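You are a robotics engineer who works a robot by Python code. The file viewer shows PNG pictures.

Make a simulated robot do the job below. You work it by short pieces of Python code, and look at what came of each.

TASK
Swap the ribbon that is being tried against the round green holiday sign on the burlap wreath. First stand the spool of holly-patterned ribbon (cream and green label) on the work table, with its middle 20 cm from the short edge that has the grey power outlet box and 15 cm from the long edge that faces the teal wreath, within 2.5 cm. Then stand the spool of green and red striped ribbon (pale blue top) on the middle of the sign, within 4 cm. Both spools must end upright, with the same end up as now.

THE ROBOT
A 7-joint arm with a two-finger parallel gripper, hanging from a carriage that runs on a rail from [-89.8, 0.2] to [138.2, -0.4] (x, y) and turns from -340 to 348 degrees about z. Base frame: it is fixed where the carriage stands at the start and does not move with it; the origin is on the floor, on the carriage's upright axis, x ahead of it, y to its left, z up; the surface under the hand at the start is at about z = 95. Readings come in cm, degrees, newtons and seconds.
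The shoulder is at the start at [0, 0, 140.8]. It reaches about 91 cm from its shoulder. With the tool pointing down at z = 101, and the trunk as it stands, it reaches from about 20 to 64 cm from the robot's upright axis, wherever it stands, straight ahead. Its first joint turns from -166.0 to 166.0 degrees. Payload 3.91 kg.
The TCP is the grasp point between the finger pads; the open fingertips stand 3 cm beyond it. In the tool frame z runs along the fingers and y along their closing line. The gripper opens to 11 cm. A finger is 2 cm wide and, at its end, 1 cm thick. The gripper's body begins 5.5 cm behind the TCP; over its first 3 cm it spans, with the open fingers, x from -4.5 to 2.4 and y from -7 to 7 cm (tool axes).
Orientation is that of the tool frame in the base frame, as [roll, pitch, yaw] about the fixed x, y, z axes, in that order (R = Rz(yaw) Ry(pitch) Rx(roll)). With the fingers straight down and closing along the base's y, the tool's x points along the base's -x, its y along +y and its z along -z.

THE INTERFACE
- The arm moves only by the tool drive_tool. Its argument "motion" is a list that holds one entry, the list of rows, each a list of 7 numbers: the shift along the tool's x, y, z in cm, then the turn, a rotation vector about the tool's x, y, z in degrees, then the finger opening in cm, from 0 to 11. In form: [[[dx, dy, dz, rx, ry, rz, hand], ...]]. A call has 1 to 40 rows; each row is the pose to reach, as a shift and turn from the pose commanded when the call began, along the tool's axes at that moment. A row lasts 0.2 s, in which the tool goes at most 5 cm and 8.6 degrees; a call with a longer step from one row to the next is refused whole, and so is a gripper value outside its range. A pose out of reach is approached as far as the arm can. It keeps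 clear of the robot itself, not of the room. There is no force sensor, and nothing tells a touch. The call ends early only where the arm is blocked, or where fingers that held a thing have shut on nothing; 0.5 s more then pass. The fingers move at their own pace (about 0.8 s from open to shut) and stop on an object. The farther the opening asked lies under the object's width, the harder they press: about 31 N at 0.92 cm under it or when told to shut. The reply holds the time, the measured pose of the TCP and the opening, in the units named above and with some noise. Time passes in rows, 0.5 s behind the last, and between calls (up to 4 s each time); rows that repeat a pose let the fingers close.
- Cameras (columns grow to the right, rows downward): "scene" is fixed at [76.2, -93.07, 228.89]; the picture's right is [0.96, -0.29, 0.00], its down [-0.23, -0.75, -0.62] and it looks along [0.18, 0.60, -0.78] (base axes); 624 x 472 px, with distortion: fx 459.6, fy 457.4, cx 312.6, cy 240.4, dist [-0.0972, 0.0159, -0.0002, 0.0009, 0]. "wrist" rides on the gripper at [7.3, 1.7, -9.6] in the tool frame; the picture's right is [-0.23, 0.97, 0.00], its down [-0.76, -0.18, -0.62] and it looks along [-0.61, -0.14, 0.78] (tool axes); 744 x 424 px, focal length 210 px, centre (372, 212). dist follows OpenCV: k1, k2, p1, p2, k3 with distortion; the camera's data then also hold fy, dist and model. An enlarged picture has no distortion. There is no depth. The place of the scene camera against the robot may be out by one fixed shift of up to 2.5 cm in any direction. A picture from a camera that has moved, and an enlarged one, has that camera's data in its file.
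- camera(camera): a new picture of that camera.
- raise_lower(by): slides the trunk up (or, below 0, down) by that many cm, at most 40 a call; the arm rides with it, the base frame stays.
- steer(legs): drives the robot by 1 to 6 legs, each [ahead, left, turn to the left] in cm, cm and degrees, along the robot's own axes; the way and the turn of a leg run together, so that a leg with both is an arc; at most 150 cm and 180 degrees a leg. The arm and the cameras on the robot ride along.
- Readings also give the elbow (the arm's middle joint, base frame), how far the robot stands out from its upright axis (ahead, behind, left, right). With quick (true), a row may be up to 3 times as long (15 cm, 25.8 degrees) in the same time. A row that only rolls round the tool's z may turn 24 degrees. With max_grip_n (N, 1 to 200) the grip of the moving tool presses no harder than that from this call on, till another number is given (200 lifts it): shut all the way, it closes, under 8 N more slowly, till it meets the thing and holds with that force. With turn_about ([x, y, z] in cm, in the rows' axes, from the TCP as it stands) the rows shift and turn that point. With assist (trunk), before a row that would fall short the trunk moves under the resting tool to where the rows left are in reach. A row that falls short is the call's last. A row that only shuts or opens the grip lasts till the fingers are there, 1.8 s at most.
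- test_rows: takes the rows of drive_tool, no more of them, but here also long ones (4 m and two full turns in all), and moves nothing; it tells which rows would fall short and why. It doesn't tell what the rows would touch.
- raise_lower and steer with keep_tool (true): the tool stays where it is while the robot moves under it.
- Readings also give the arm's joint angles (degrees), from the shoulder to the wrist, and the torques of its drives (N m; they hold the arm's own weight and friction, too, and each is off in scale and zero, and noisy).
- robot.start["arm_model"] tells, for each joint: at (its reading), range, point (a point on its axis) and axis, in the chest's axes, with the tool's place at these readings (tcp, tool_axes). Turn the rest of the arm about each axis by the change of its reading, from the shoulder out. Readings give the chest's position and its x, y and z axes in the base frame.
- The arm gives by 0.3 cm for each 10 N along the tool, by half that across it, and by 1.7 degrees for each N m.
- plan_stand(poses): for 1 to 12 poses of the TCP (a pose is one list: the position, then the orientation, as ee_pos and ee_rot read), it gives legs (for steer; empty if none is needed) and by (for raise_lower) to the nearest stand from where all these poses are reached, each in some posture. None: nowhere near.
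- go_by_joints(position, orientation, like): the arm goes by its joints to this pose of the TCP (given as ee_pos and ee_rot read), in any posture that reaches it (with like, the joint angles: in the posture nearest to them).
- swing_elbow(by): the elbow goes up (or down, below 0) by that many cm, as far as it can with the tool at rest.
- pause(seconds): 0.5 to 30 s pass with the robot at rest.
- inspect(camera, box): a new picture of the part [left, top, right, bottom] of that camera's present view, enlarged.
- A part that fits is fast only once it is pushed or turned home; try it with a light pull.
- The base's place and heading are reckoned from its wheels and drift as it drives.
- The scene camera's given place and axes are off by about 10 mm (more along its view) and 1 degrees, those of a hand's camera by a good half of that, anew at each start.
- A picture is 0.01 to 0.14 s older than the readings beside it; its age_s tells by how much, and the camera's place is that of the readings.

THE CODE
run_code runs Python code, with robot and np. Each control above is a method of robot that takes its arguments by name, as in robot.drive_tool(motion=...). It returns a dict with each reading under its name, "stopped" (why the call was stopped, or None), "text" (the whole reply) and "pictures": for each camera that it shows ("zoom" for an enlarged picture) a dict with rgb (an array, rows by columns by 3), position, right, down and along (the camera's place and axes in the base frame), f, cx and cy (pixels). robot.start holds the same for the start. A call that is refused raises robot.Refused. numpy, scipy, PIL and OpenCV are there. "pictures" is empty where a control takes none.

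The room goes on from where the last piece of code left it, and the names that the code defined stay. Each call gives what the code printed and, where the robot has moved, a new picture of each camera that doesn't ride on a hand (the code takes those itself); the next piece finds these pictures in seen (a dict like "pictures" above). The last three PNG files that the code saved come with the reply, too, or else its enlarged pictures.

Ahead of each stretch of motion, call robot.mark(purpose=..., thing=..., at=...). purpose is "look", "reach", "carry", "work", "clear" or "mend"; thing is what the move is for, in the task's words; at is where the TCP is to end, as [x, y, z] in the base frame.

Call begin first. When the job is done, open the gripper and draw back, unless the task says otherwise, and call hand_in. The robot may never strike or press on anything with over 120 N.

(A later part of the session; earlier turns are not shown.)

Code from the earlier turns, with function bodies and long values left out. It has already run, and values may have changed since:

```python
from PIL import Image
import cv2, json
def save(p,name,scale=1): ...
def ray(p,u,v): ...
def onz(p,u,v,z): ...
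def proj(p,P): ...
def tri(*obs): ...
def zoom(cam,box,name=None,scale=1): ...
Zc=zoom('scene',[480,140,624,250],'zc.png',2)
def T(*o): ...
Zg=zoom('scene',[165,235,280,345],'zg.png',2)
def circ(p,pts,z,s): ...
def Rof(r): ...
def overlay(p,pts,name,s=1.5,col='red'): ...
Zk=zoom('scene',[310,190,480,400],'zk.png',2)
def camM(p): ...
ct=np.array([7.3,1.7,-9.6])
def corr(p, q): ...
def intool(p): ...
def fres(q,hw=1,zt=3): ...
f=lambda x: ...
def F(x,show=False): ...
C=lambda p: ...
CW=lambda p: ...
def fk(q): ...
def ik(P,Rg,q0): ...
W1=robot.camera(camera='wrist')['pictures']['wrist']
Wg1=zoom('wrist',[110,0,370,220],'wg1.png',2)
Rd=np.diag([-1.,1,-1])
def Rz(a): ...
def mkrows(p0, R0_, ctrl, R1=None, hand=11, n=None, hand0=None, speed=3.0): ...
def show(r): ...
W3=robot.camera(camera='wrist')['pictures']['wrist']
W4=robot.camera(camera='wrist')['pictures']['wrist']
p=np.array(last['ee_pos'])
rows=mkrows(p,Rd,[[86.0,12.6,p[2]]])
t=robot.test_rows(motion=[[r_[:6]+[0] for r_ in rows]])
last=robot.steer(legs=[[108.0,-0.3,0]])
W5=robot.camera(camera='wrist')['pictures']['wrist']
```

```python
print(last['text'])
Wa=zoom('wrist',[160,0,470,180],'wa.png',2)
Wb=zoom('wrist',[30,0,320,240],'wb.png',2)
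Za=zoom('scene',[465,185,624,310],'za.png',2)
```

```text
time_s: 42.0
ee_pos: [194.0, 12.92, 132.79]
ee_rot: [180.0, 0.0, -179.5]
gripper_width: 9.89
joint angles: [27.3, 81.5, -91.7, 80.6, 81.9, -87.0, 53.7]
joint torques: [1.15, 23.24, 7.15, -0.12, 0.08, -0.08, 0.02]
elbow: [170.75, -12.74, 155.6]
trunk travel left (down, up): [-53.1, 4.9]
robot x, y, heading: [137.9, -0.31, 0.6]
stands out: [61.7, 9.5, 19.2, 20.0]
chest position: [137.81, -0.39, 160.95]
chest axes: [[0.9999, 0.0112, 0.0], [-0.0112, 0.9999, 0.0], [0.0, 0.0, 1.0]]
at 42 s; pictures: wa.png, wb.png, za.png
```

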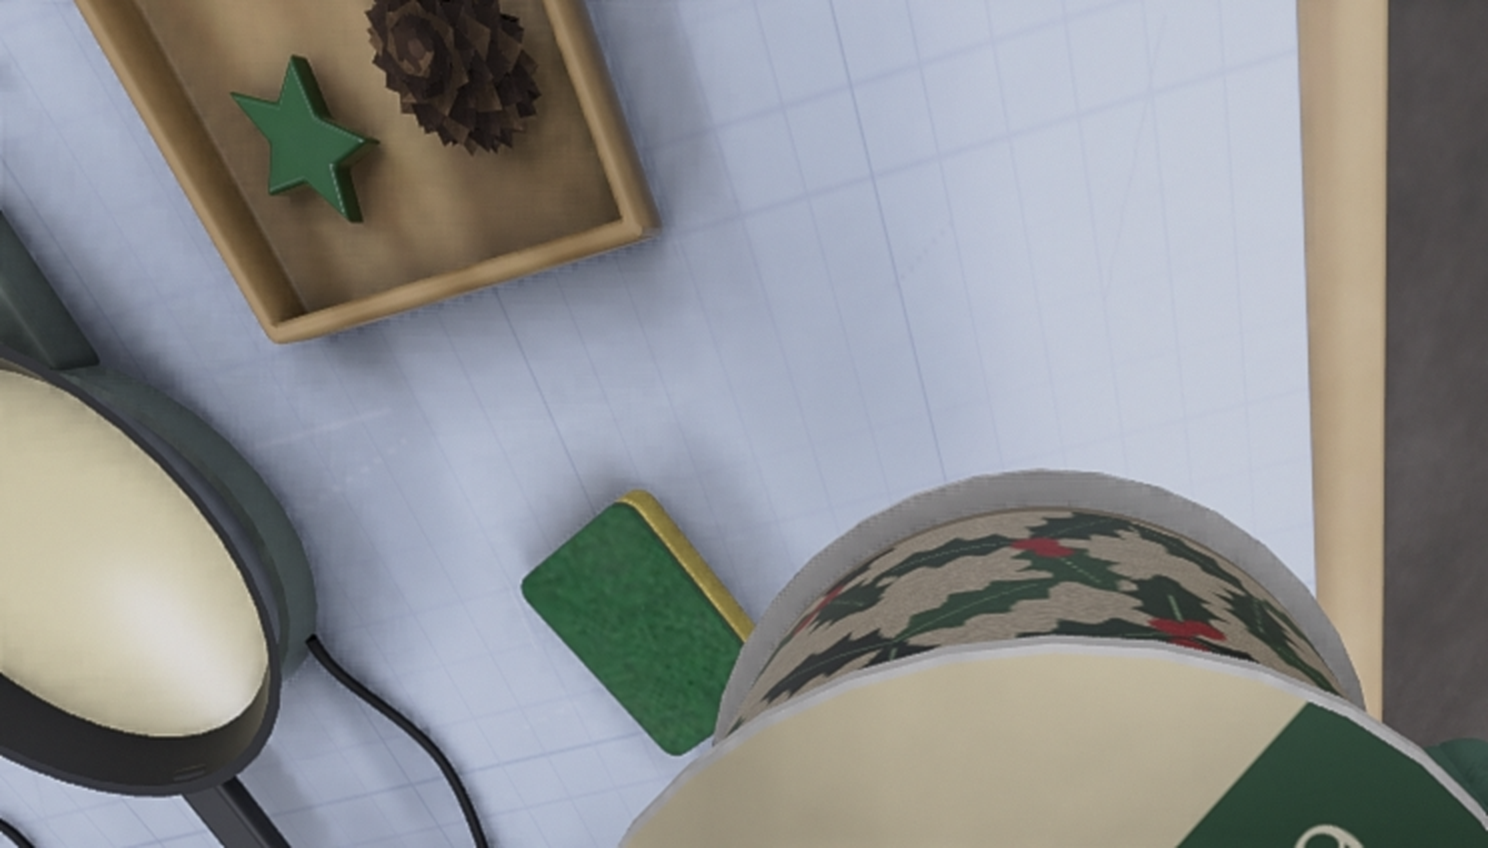

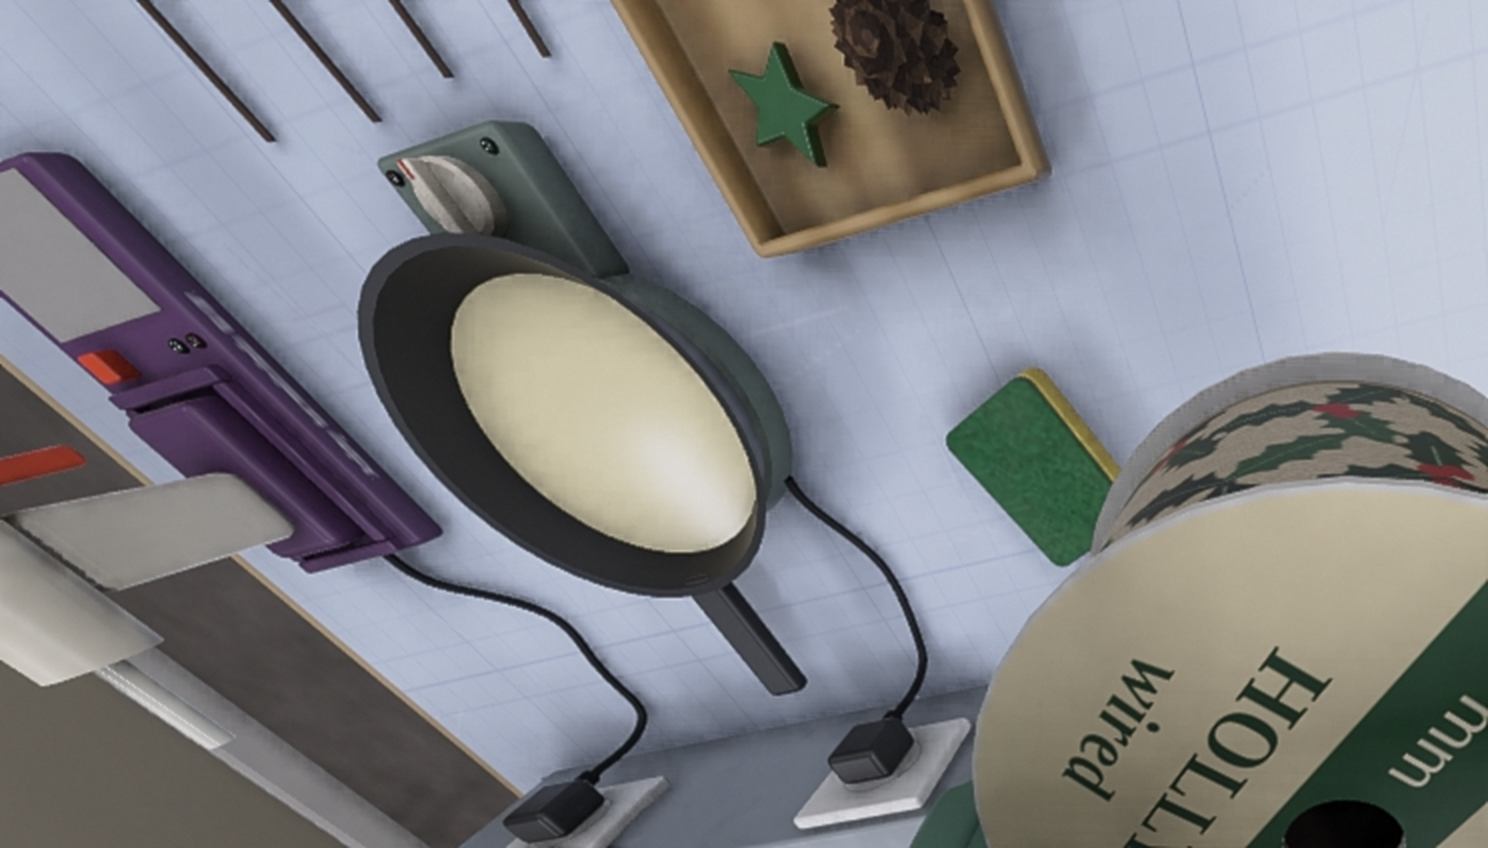

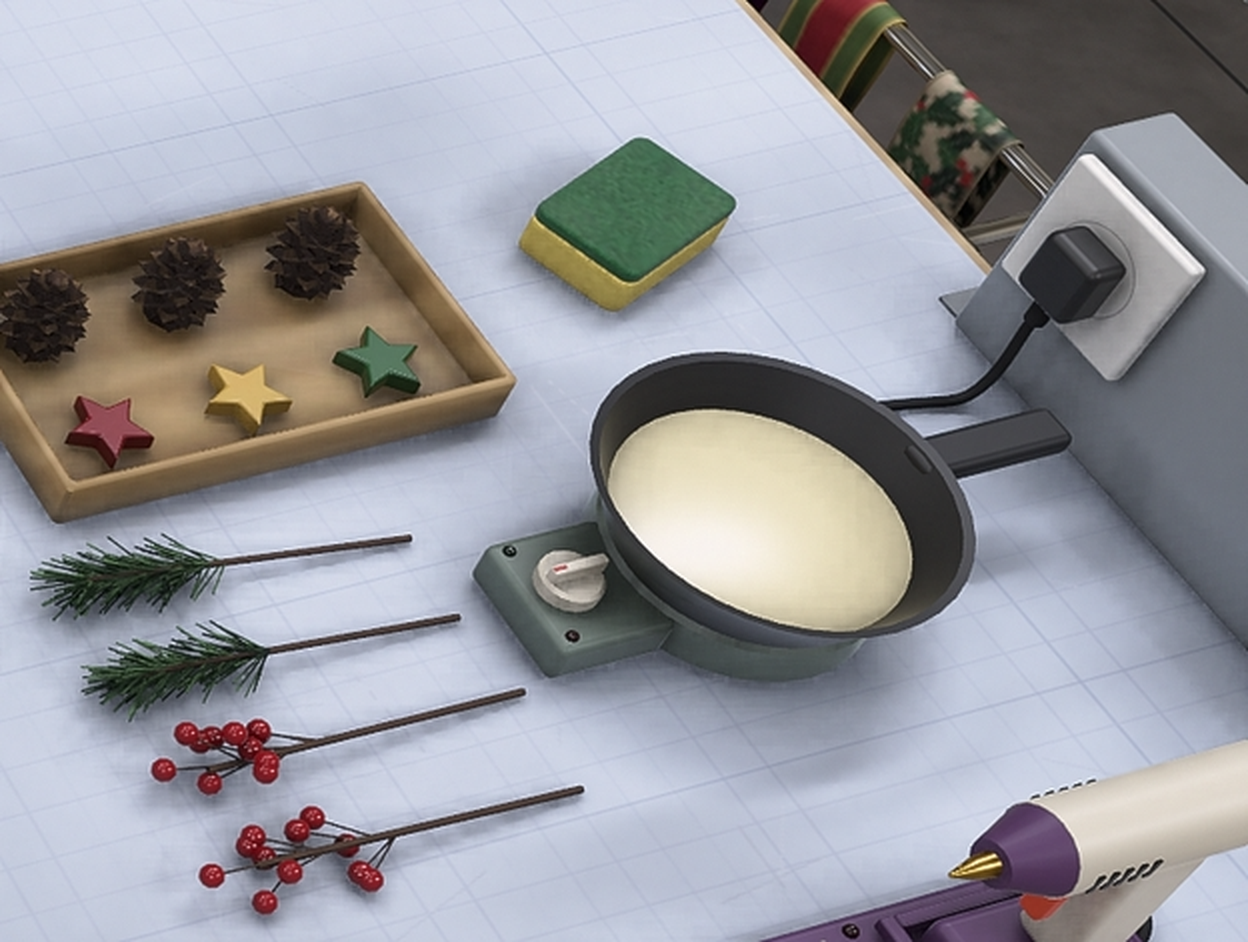

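```python
pairs2=[((Za,411,538,2),(Wb,547,56,2),'w'),((Za,460,617,2),(Wb,450,77,2),'w'),((Za,525,691,2),(Wb,378,121,2),'w'),((Za,583,790,2),(Wb,272,141,2),'w'),
((Za,362,182,2),(Wa,643,238,2),None),((Za,516,381,2),(Wa,275,343,2),None),((Za,535,210,2),(Wa,621,503,2),None),((Za,629,277,2),(Wa,521,588,2),None),((Za,736,201,2),(Wa,677,755,2),None),
((Za,510,551,2),(Wb,488,146,2),None),((Za,572,636,2),(Wb,394,178,2),None),((Za,1088,155,2),(Wb,919,808,2),None),((Za,1206,270,2),(Wb,799,827,2),None),((Za,1048,409,2),(Wb,799,690,2),None),((Za,377,358,2),(Wa,303,139,2),None)]
for a,b,k in pairs2:
    T((C(a[0]),)+a[1:],(CW(b[0]),)+b[1:])
    if k: print('   ',onz(C(a[0]),a[1]/2,a[2]/2,95.2),onz(CW(b[0]),b[1]/2,b[2]/2,95.2))
print('edge wrist',onz(CW(Wa),1388/2,0,95),onz(CW(Wa),1382/2,715/2,95),'mat',onz(CW(Wa),1297/2,0,95),onz(CW(Wa),1316/2,590/2,95))
print('mat scene',onz(C(Zc),0,326/2,95),onz(C(Zc),522/2,215/2,95))
print('near edge wrist',onz(CW(Wb),0,362/2,95),onz(CW(Wb),515/2,795/2,95),'scene',onz(C(Zk),1247/2,828/2,95))
print('box foot',onz(CW(Wb),960/2,687/2,95),onz(CW(Wb),650/2,755/2,95),onz(C(Za),957/2,325/2,95),onz(C(Za),1247/2,648/2,95))
```

```text
[174.62 -19.21  95.01] [0.48 0.48]
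    [174.02 -19.09  95.2 ] [175.01 -19.45  95.2 ]
[174.24 -24.2   95.05] [0.48 0.48]
    [173.65 -24.07  95.2 ] [174.61 -24.46  95.2 ]
[174.78 -28.97  95.1 ] [0.47 0.47]
    [174.22 -28.83  95.2 ] [175.13 -29.27  95.2 ]
[174.23 -34.7   95.08] [0.5 0.5]
    [173.62 -34.57  95.2 ] [174.6  -35.02  95.2 ]
[183.75   1.49  97.17] [0.54 0.54]
[183.63 -13.18  97.46] [0.53 0.53]
[191.4   -3.07  97.5 ] [0.56 0.56]
[193.44  -8.66  97.58] [0.61 0.61]
[202.    -5.49  97.62] [0.45 0.45]
[177.14 -22.62  97.44] [0.53 0.53]
[177.13 -27.95  97.46] [0.55 0.55]
[210.09 -15.06 108.89] [0.59 0.59]
[210.15 -23.15 108.89] [0.41 0.41]
[204.96 -24.22 101.16] [0.45 0.45]
[178.58  -9.07  96.17] [0.57 0.57]
edge wrist [183.64  27.47  95.  ] [208.9   27.43  95.  ] mat [182.98  24.52  95.  ] [202.27  24.5   95.  ]
mat scene [181.73  24.32  95.  ] [213.44  24.14  95.  ]
near edge wrist [178.78 -60.76  95.  ] [212.45 -60.72  95.  ] scene [153.93 -60.43  95.  ]
box foot [210.67 -18.57  95.  ] [211.22 -46.29  95.  ] [209.79 -14.7   95.  ] [209.9  -36.48  95.  ]
at 42 s; pictures: none, as the robot has not moved
```

```python
Zk2=zoom('scene',[310,190,480,400],'zk2.png',2)
robot.mark(purpose='carry',thing='spool of holly-patterned ribbon',at=[195.2,12.45,99.8])
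last=robot.raise_lower(by=-14); show(last)
Wa2=zoom('wrist',[100,0,520,240],'wa2.png',2)
```

```text
{'stopped': None, 'time_s': 44.3, 'ee_pos': [193.98, 12.95, 118.75], 'ee_rot': [180.0, -0.1, -179.5], 'gripper_width': 9.89, 'joint angles': [27.3, 81.7, -91.7, 80.7, 82.1, -87.1, 53.7], 'joint torques': [0.89, 22.76, 6.94, -0.28, -0.07, 0.02, 0.04], 'elbow': [171.04, -12.64, 141.48], 'robot x, y, heading': [137.9, -0.31, 0.6], 'chest position': [137.72, -0.44, 146.74]}
at 44 s; pictures: scene, zk2.png, wa2.png
```

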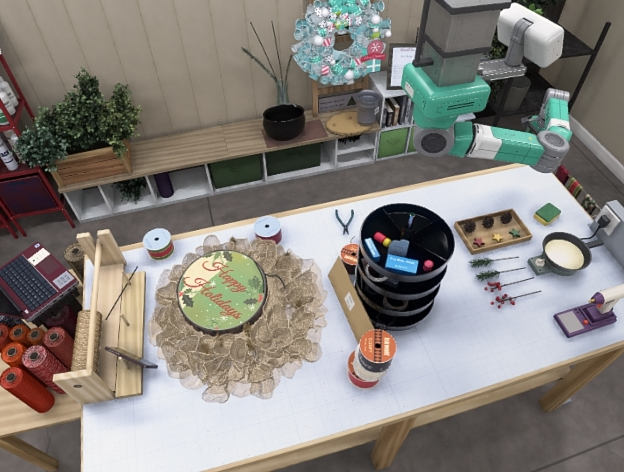

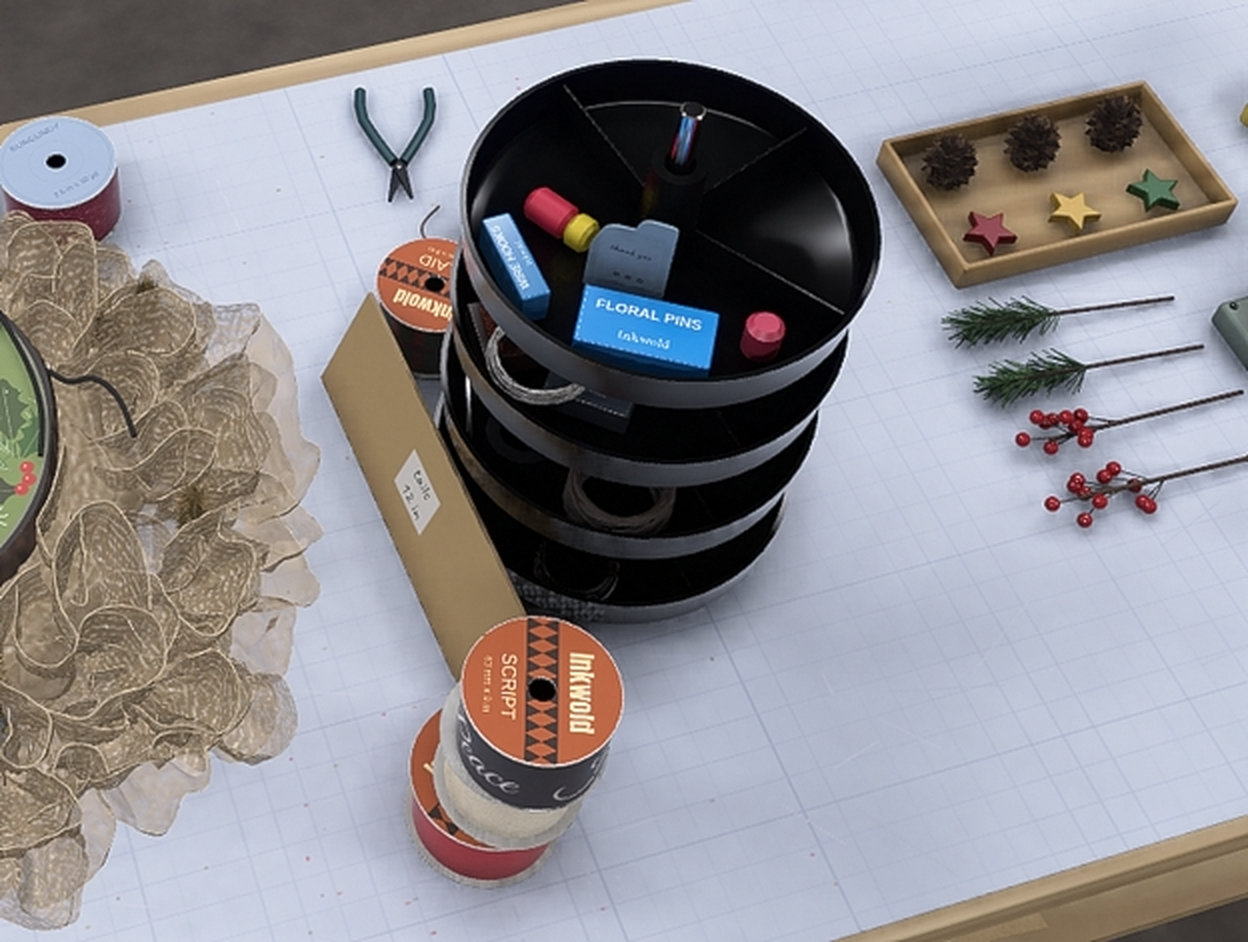

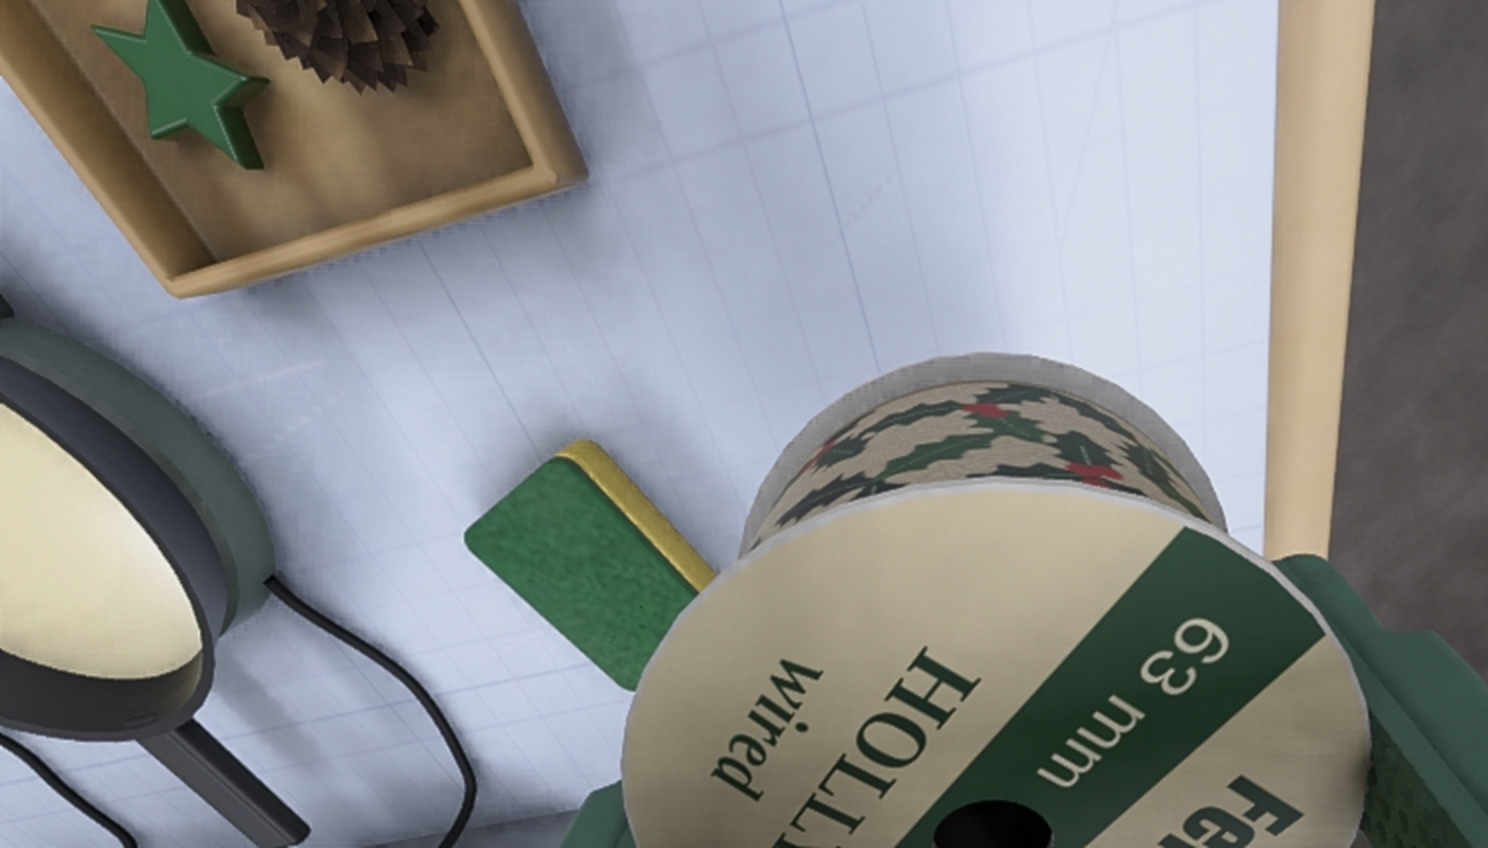

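```python
for z in (94.3,94.8,95.3):
    a=[onz(CW(Wa),u/2,v/2,z) for u,v in [(1306,295),(871,177),(535,380),(1385,357),(312,640)]]
    b=[onz(CW(Wa2),u/2,v/2,z) for u,v in [(1272,280),(812,118),(483,357),(1352,280),(270,580)]]
    print(z,np.array(a)[:,1],np.array(b)[:,1],a[0][1]-a[2][1],b[0][1]-b[2][1],a[1],b[1])
T((CW(Wa),275,343,2),(CW(Wa2),177,298,2));T((CW(Wa),521,588,2),(CW(Wa2),464,538,2));T((CW(Wa),231,94,2),(CW(Wa2),93,28,2));T((CW(Wb),799,690,2),(CW(Wa2),305,840,2))
def rect(p,z,x0=182,x1=210,y0=-22,y1=28,k=25):
    xs=np.arange(x0,x1,1/k);ys=np.arange(y0,y1,1/k);Y,X=np.meshgrid(ys,xs)
    uv=proj(p,np.c_[X.ravel(),Y.ravel(),np.full(X.size,z)]).reshape(X.shape+(2,)).astype(np.float32)-0.5
    return cv2.remap(np.asarray(p['rgb']).astype(np.uint8),uv[...,0],uv[...,1],cv2.INTER_CUBIC)
def hp_(im):
    g=im[...,0].astype(np.float32); return np.clip(cv2.GaussianBlur(g,(0,0),1.5)-cv2.GaussianBlur(g,(0,0),8),-6,6)
A=hp_(rect(CW(Wa),94.8));B=hp_(rect(CW(Wa2),94.8))
Image.fromarray(np.clip(128+20*np.vstack([A,B]),0,255).astype(np.uint8)).save('rect.png')
from scipy.signal import find_peaks
for im in (A,B):
    pr=-im[int(3.0*25):int(7*25)].mean(0); pk,_=find_peaks(pr,distance=45,height=0.3); print(pk/25-22)
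```

```text
94.3 [ 24.65   9.23  -6.06  27.65 -21.72] [ 24.83   9.34  -6.15  27.79 -22.22] 30.706009994914616 30.97937195092674 [184.17   9.23  94.3 ] [184.29   9.34  94.3 ]
94.8 [ 24.54   9.28  -5.84  27.51 -21.33] [ 24.67   9.42  -5.84  27.59 -21.67] 30.379963297415735 30.51335557446997 [184.2    9.28  94.8 ] [184.33   9.42  94.8 ]
95.3 [ 24.42   9.33  -5.63  27.37 -20.95] [ 24.51   9.49  -5.54  27.39 -21.12] 30.053916599916846 30.047339198013198 [184.22   9.33  95.3 ] [184.37   9.49  95.3 ]
[184.12 -13.6   97.43] [0.09 0.09]
[193.98  -8.93  97.83] [0.07 0.07]
[177.52 -11.17  96.13] [0.09 0.09]
[205.96 -25.38 100.29] [0.15 0.15]
[-19.68 -16.04 -13.52 -10.96  -8.44  -5.84  -3.36  -0.84   1.76   4.24
   6.84   9.32  11.84  14.44  16.92  19.52  22.    24.64]
[-21.68 -19.56 -16.04 -13.52 -10.96  -8.44  -5.84  -3.32  -0.8    1.8
   4.28   6.88   9.4   11.88  14.52  17.    19.6   22.12  24.72  27.72]
at 44 s; pictures: rect.png
```

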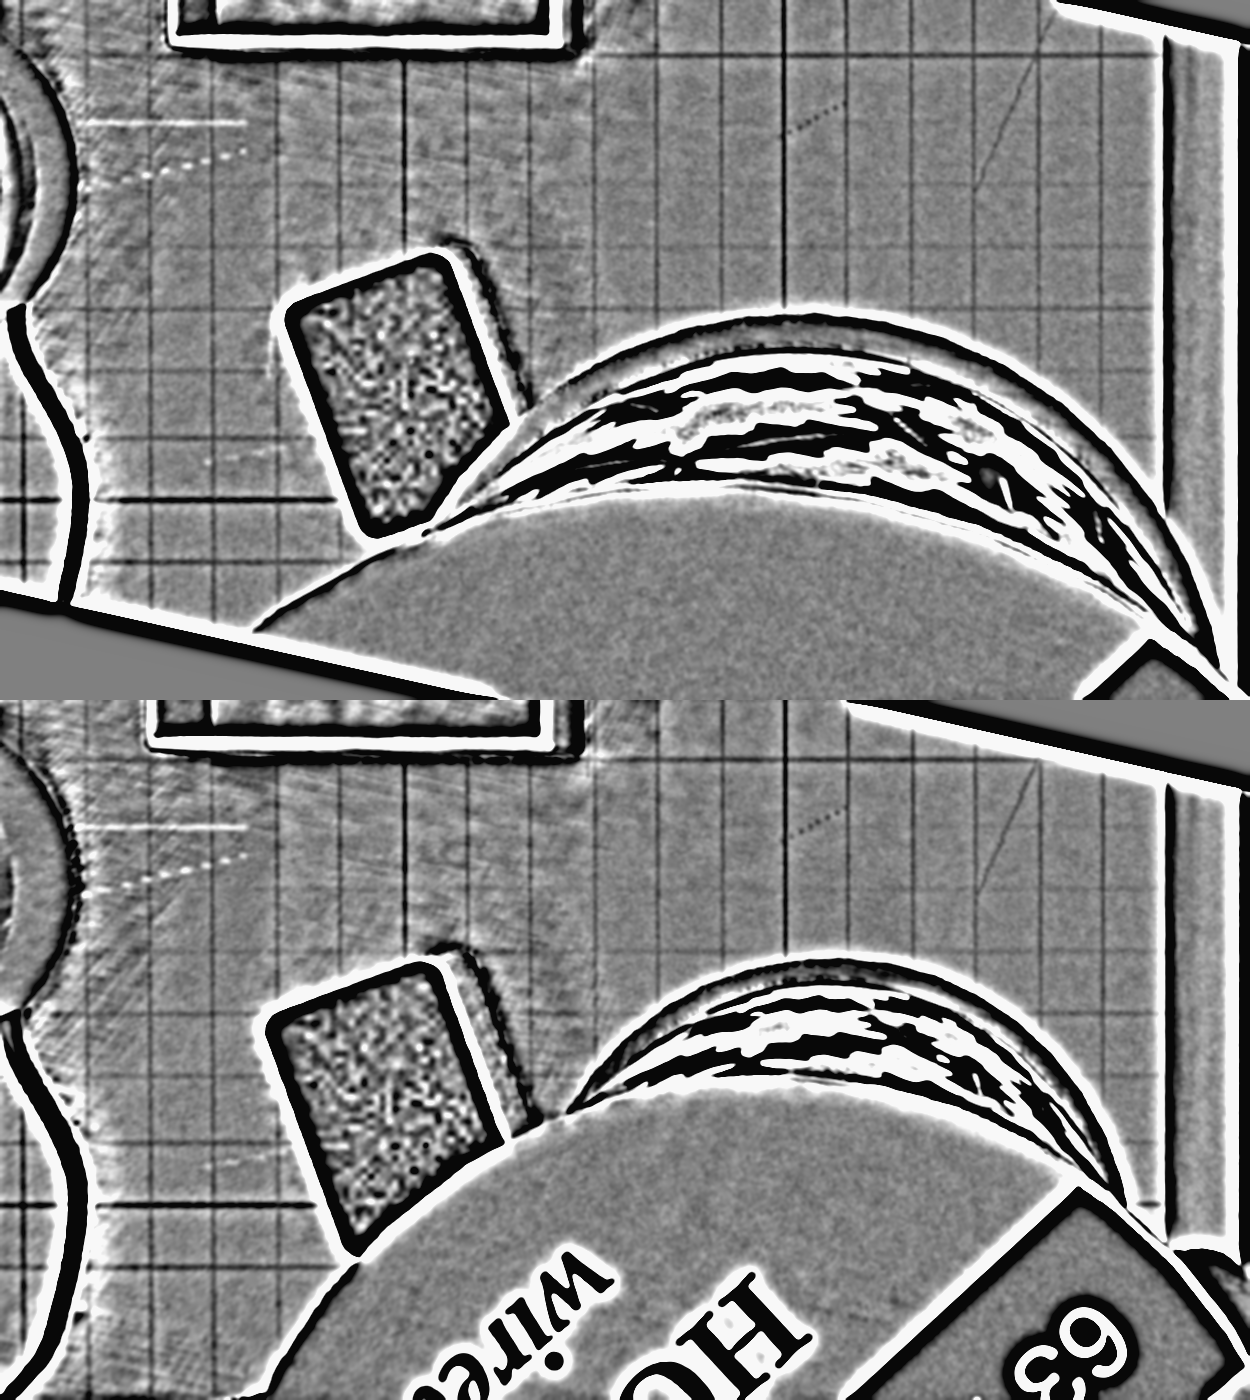

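```python
print('bold line scene',onz(C(Zc),320/2,263/2,95),onz(C(Zc),470/2,446/2,95),onz(C(Zc),0,552/2,95))
bp=[(717,720),(770,598),(880,515),(1045,469),(1190,500),(1290,568),(1360,685)]
for z in (4.6,4.9,5.2): print(z,circ(CW(intool(Wa)),bp,z,2))
I=rect(C(Zc),95,185,217,-12,30,25); H=hp_(I)
pr=-H[:,int(24*25):int(34*25)].mean(1); pk,_=find_peaks(pr,distance=45,height=0.2); print(pk/25+185)
pr=-H[int(10*25):int(25*25)].mean(0); pk,_=find_peaks(pr,distance=45,height=0.2); print(pk/25-12)
Image.fromarray(I).save('rect2.png')
```

```text
bold line scene [200.75  23.86  95.  ] [200.5    9.43  95.  ] [173.5    9.53  95.  ]
4.6 (array([ 0.06, -0.01]), np.float64(9.88), array([-0.01,  0.04, -0.04,  0.01,  0.  ,  0.01, -0.  ]))
4.9 (array([-0.1 , -0.04]), np.float64(10.1), array([-0.01,  0.04, -0.04,  0.01,  0.  ,  0.01, -0.  ]))
5.2 (array([-0.26, -0.07]), np.float64(10.32), array([-0.01,  0.04, -0.04,  0.01,  0.  ,  0.01, -0.  ]))
[185.6  188.04 190.52 192.96 195.44 198.08 200.56 203.   205.68 208.12
 210.56 214.32]
[-10.8   -8.32  -5.76  -3.32  -0.84   1.72   4.2    6.76   9.2   11.68
  14.24  16.68  19.24  21.72  24.28  27.16  29.12]
at 44 s; pictures: rect2.png
```

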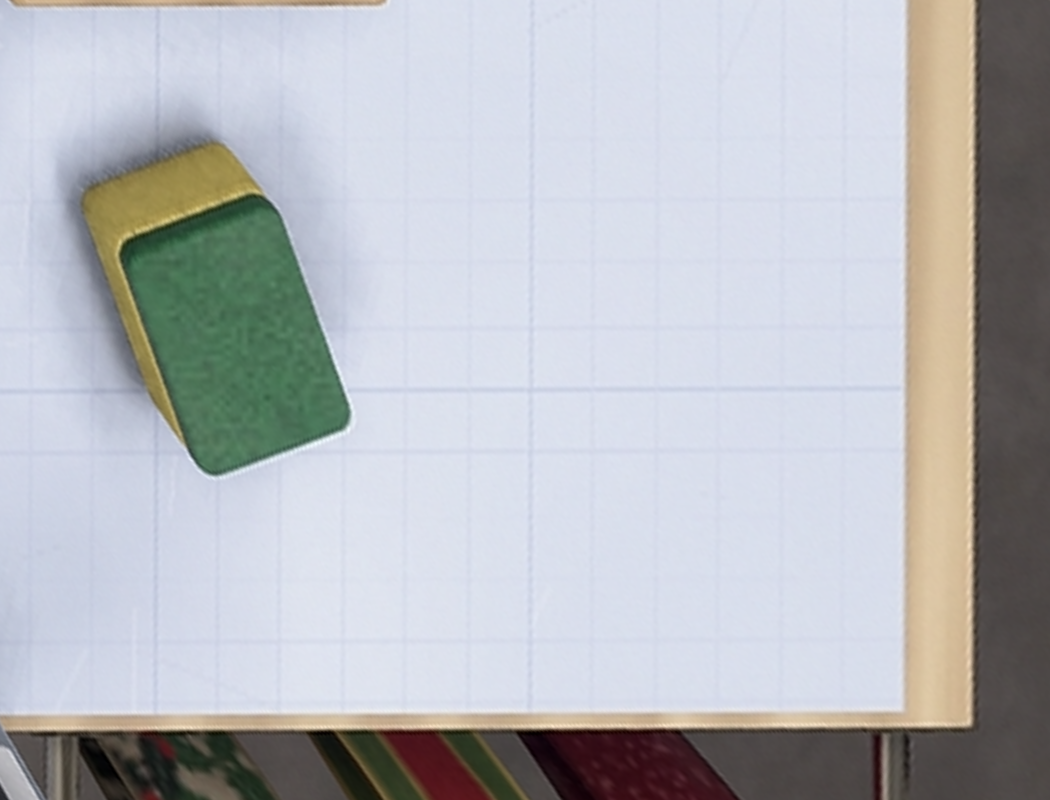

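```python
robot.mark(purpose='carry',thing='spool of holly-patterned ribbon',at=[195.9,12.6,99.7])
Rc=Rz(0.55)@Rd
pc=np.array(Wa2['position'])-Rc@ct; print(pc,last['ee_pos'])
p=(pc+np.array(last['ee_pos']))/2
rows=mkrows(p,Rc,[[195.9,12.6,112],[195.9,12.6,105],[195.9,12.6,99.7]],hand=0,n=12)
t=robot.test_rows(motion=[rows]); print(t['text']); assert 'every row' in t['text']
last=robot.drive_tool(motion=[rows]); show(last)
W6=robot.camera(camera='wrist')['pictures']['wrist']; save(W6,'w6.png',1.5)
Wa3=zoom('wrist',[170,0,590,240],'wa3.png',2)
Z6=zoom('scene',[480,140,580,220],'z6.png',1.5)
Bq=hp_(rect(CW(Wa3),94.9)); pr=-Bq[int(5.5*25):int(8*25)].mean(0); pk,_=find_peaks(pr,distance=45,height=0.2); print(pk/25-22, Wa3['position'])
```

```text
[194.05  12.97 118.75] [193.98, 12.95, 118.75]
every row is in reach
{'stopped': None, 'time_s': 46.9, 'ee_pos': [195.7, 12.73, 99.75], 'ee_rot': [180.0, 0.0, -179.5], 'gripper_width': 9.89, 'joint angles': [18.5, 66.4, -97.4, 56.8, 73.4, -71.5, 42.6], 'joint torques': [0.93, 22.84, 5.23, 0.05, 0.12, 0.1, 0.02], 'elbow': [169.73, -6.82, 132.15], 'robot x, y, heading': [137.9, -0.31, 0.6], 'chest position': [137.81, -0.25, 146.76]}
[ 0.2   4.32  6.96  9.44 11.96 14.56 19.68 22.2  24.52] [188.52  14.38 109.44]
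at 47 s; pictures: scene, w6.png, wa3.png, z6.png
```

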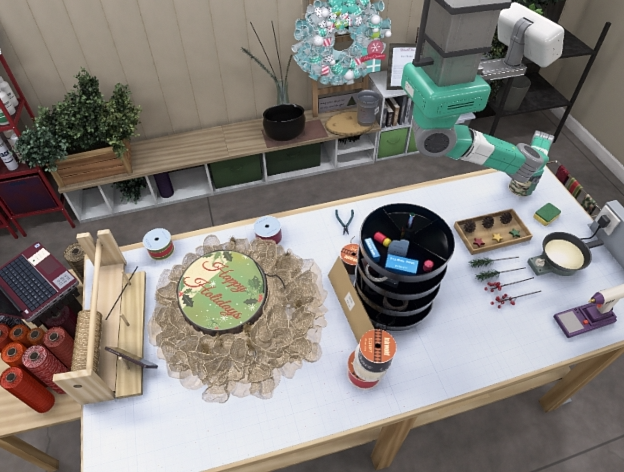

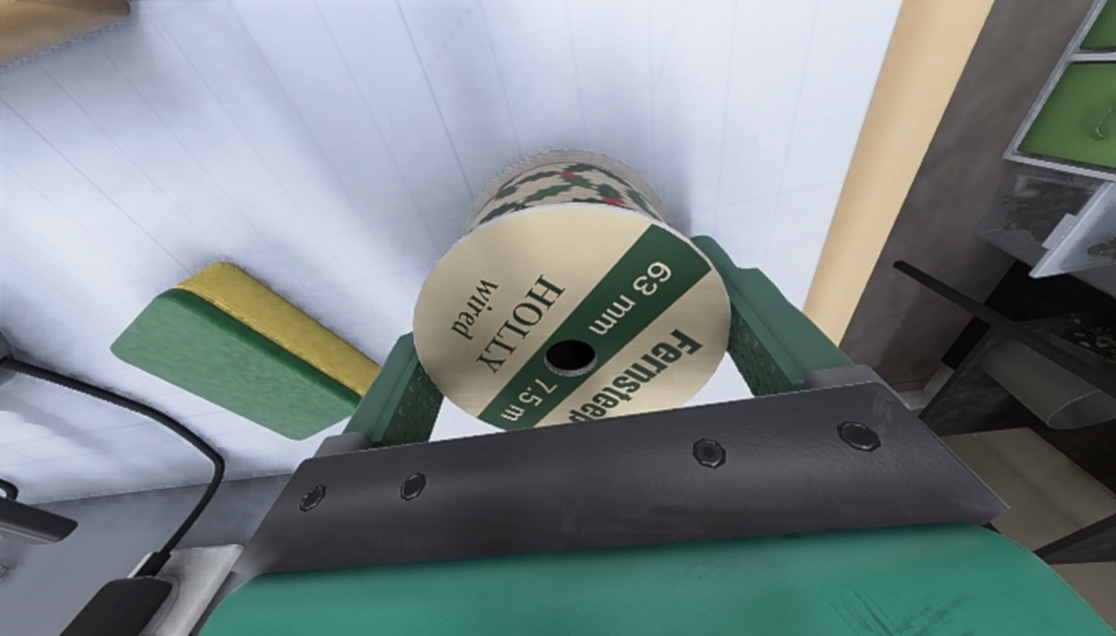

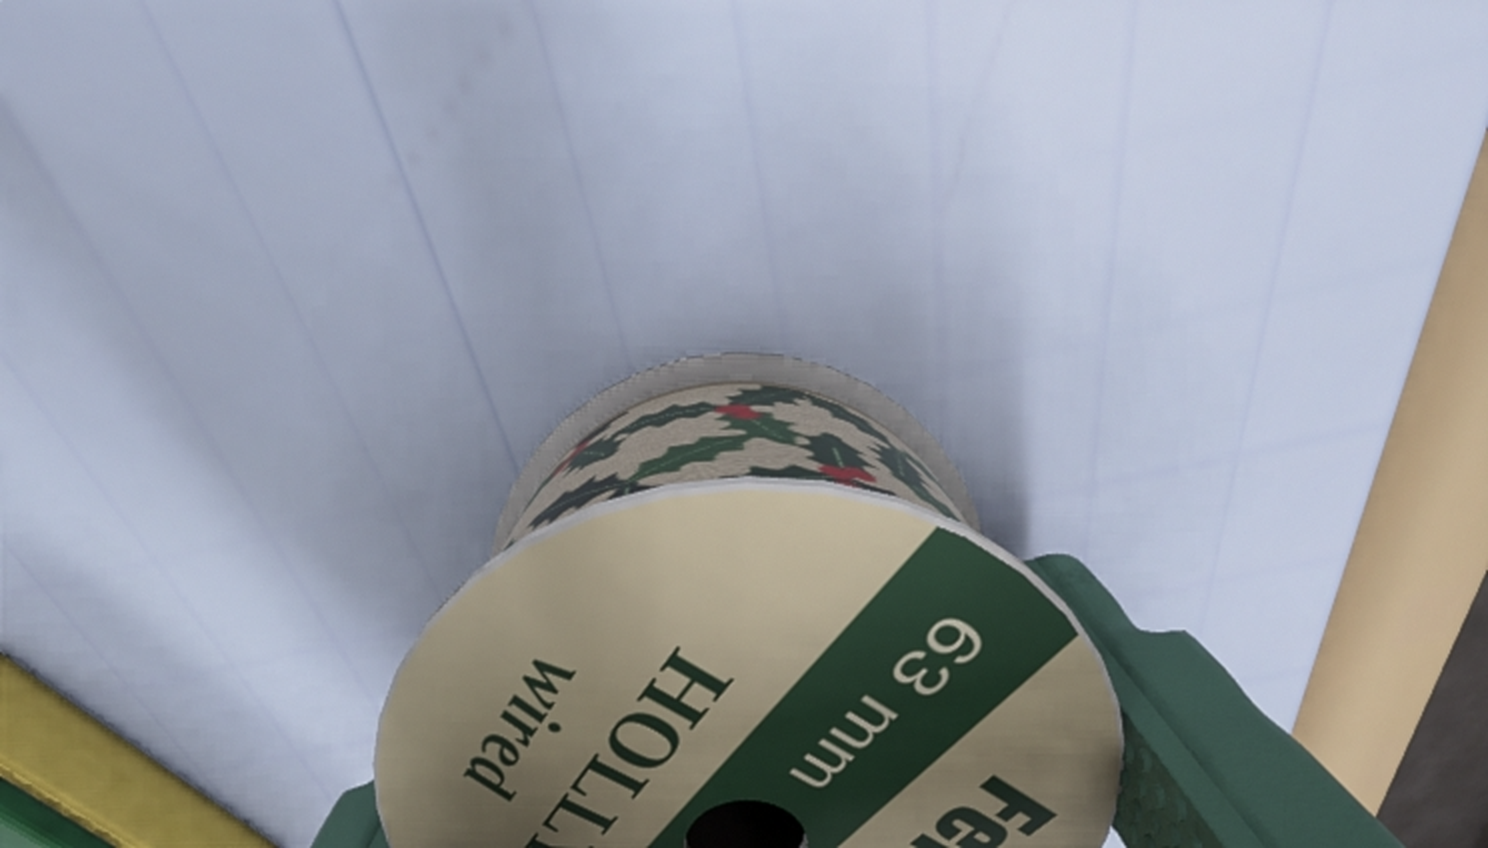

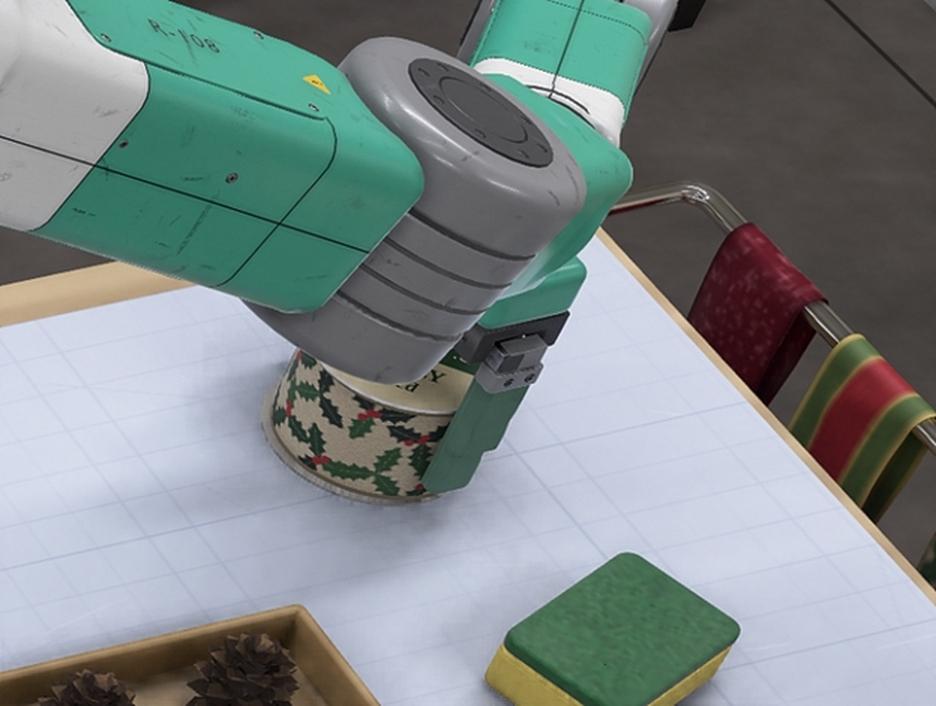

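```python
c=circ(C(Z6),[(266,395),(262,420),(285,462),(330,491),(385,504),(420,503)],95,1.5); print(c,'to edges',(214.1-c[0][0])*1.014,(27.0-c[0][1])*1.014)
assert abs((214.1-c[0][0])*1.014-20)<1.2 and abs((27.0-c[0][1])*1.014-15)<1.2
robot.mark(purpose='clear',thing='spool of holly-patterned ribbon',at=[195.8,12.7,116.8])
last=robot.drive_tool(motion=[[[0,0,0,0,0,0,11]]]); show(last)
assert last['gripper_width']>10.8
last=robot.raise_lower(by=17); show(last)
W7=robot.camera(camera='wrist')['pictures']['wrist']; save(W7,'w7.png',1.5)
Wa4=zoom('wrist',[230,50,550,270],'wa4.png',2)
Z7=zoom('scene',[480,140,580,220],'z7.png',1.5)
```

```text
(array([194.43,  12.63]), np.float64(9.89), array([-0.01, -0.  ,  0.02, -0.  , -0.03,  0.02])) to edges 19.948010709397238 14.574959645285738
{'stopped': None, 'time_s': 47.5, 'ee_pos': [195.76, 12.82, 99.58], 'ee_rot': [180.0, 0.0, -179.5], 'gripper_width': 11.0, 'joint angles': [18.4, 66.3, -97.4, 56.6, 73.4, -71.4, 42.5], 'joint torques': [1.13, 23.76, 5.16, 0.59, 0.05, -0.11, 0.06], 'elbow': [169.71, -6.63, 132.1], 'robot x, y, heading': [137.9, -0.31, 0.6], 'chest position': [137.81, -0.25, 146.76]}
{'stopped': None, 'time_s': 50.3, 'ee_pos': [195.8, 12.67, 116.48], 'ee_rot': [180.0, 0.0, -179.5], 'gripper_width': 11.0, 'joint angles': [18.3, 66.8, -98.4, 56.4, 74.4, -70.8, 42.4], 'joint torques': [1.51, 24.16, 5.22, 0.52, 0.04, -0.18, 0.06], 'elbow': [169.87, -6.5, 149.37], 'robot x, y, heading': [137.9, -0.31, 0.6], 'chest position': [137.88, -0.25, 163.94]}
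at 50 s; pictures: scene, w7.png, wa4.png, z7.png
```

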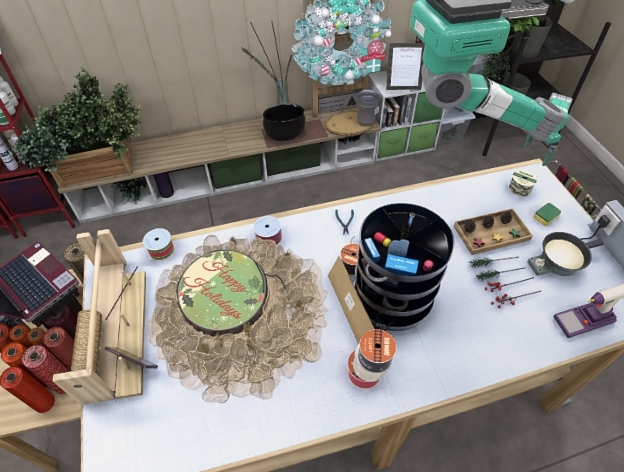

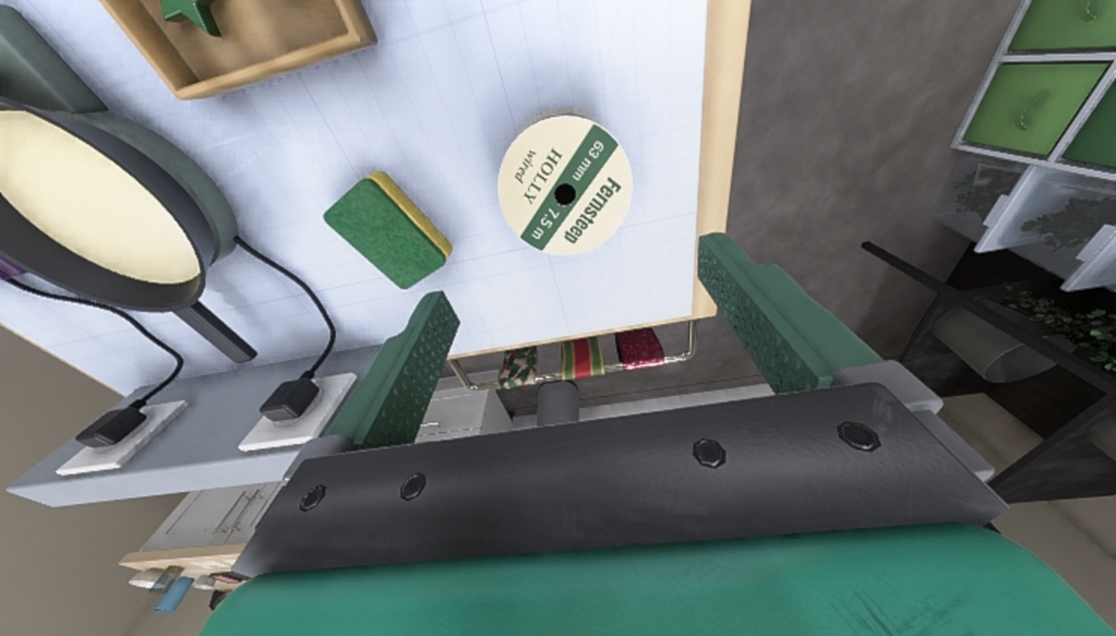

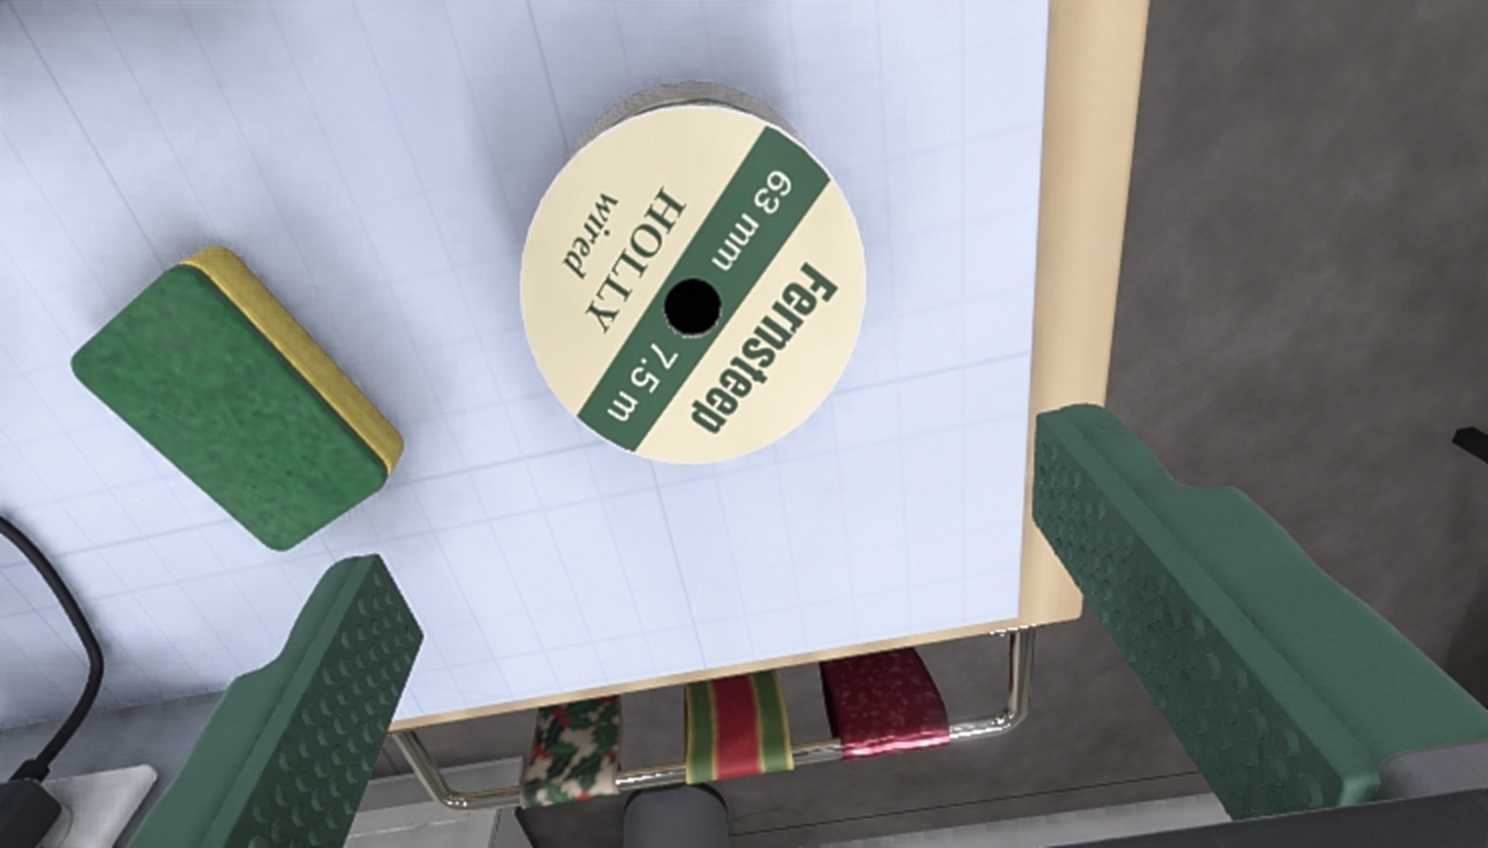

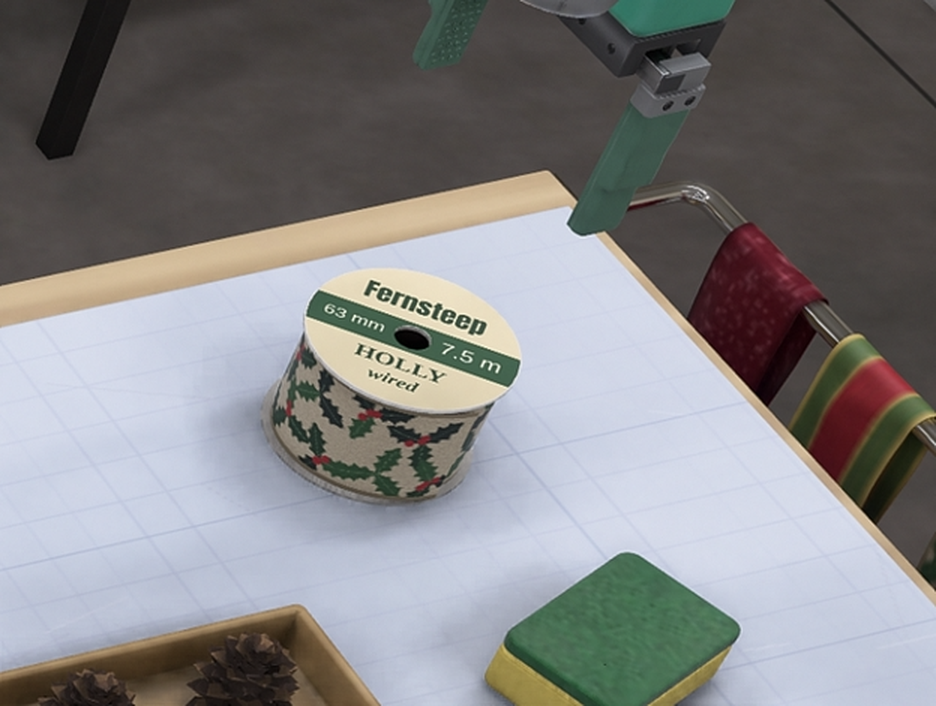

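```python
h=onz(CW(Wa4),692/2,308/2,101.5); k=onz(CW(Wa4),1079/2,619/2,94.9); e=onz(CW(Wa4),780/2,667/2,94.9); l=onz(CW(Wa4),1127/2,200/2,94.9)
print(h,k,e,l,'dist',e[0]-h[0],l[1]-h[1])
b1=T((C(Zg),713,35,2),(CW(Wg1),1317,515,2)); b2=T((C(Zk),373,293,2),(CW(W1),521,405,1.5)); b3=T((C(Zk),440,206,2),(CW(W1),596,390,1.5))
assert abs(e[0]-h[0]-20)<1 and abs(l[1]-h[1]-15)<1 and max(b1[2],b3[2])<109
robot.mark(purpose='reach',thing='spool of green and red striped ribbon',at=[47.7,21.5,99.9])
last=robot.steer(legs=[[-127.0,0,0]]); show(last)
W8=robot.camera(camera='wrist')['pictures']['wrist']; save(W8,'w8.png',1.5)
```

```text
[195.72  12.75 101.5 ] [215.78  27.47  94.9 ] [215.74  13.14  94.9 ] [197.39  27.57  94.9 ] dist 20.01782712763344 14.815537897834895
[ 73.95  12.21 103.16] [0.24 0.24]
[108.    -6.25 104.39] [0.08 0.08]
[118.87   7.36  94.97] [0.15 0.15]
{'stopped': None, 'time_s': 56.7, 'ee_pos': [69.5, 12.71, 116.65], 'ee_rot': [-179.9, 0.0, -179.5], 'gripper_width': 11.0, 'joint angles': [18.4, 66.8, -98.4, 56.4, 74.4, -70.8, 42.5], 'joint torques': [0.96, 23.92, 5.24, 0.14, 0.17, -0.12, 0.01], 'elbow': [43.18, -6.55, 149.55], 'robot x, y, heading': [11.58, -0.17, 0.4], 'chest position': [11.57, -0.06, 163.81]}
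at 57 s; pictures: scene, w8.png
```

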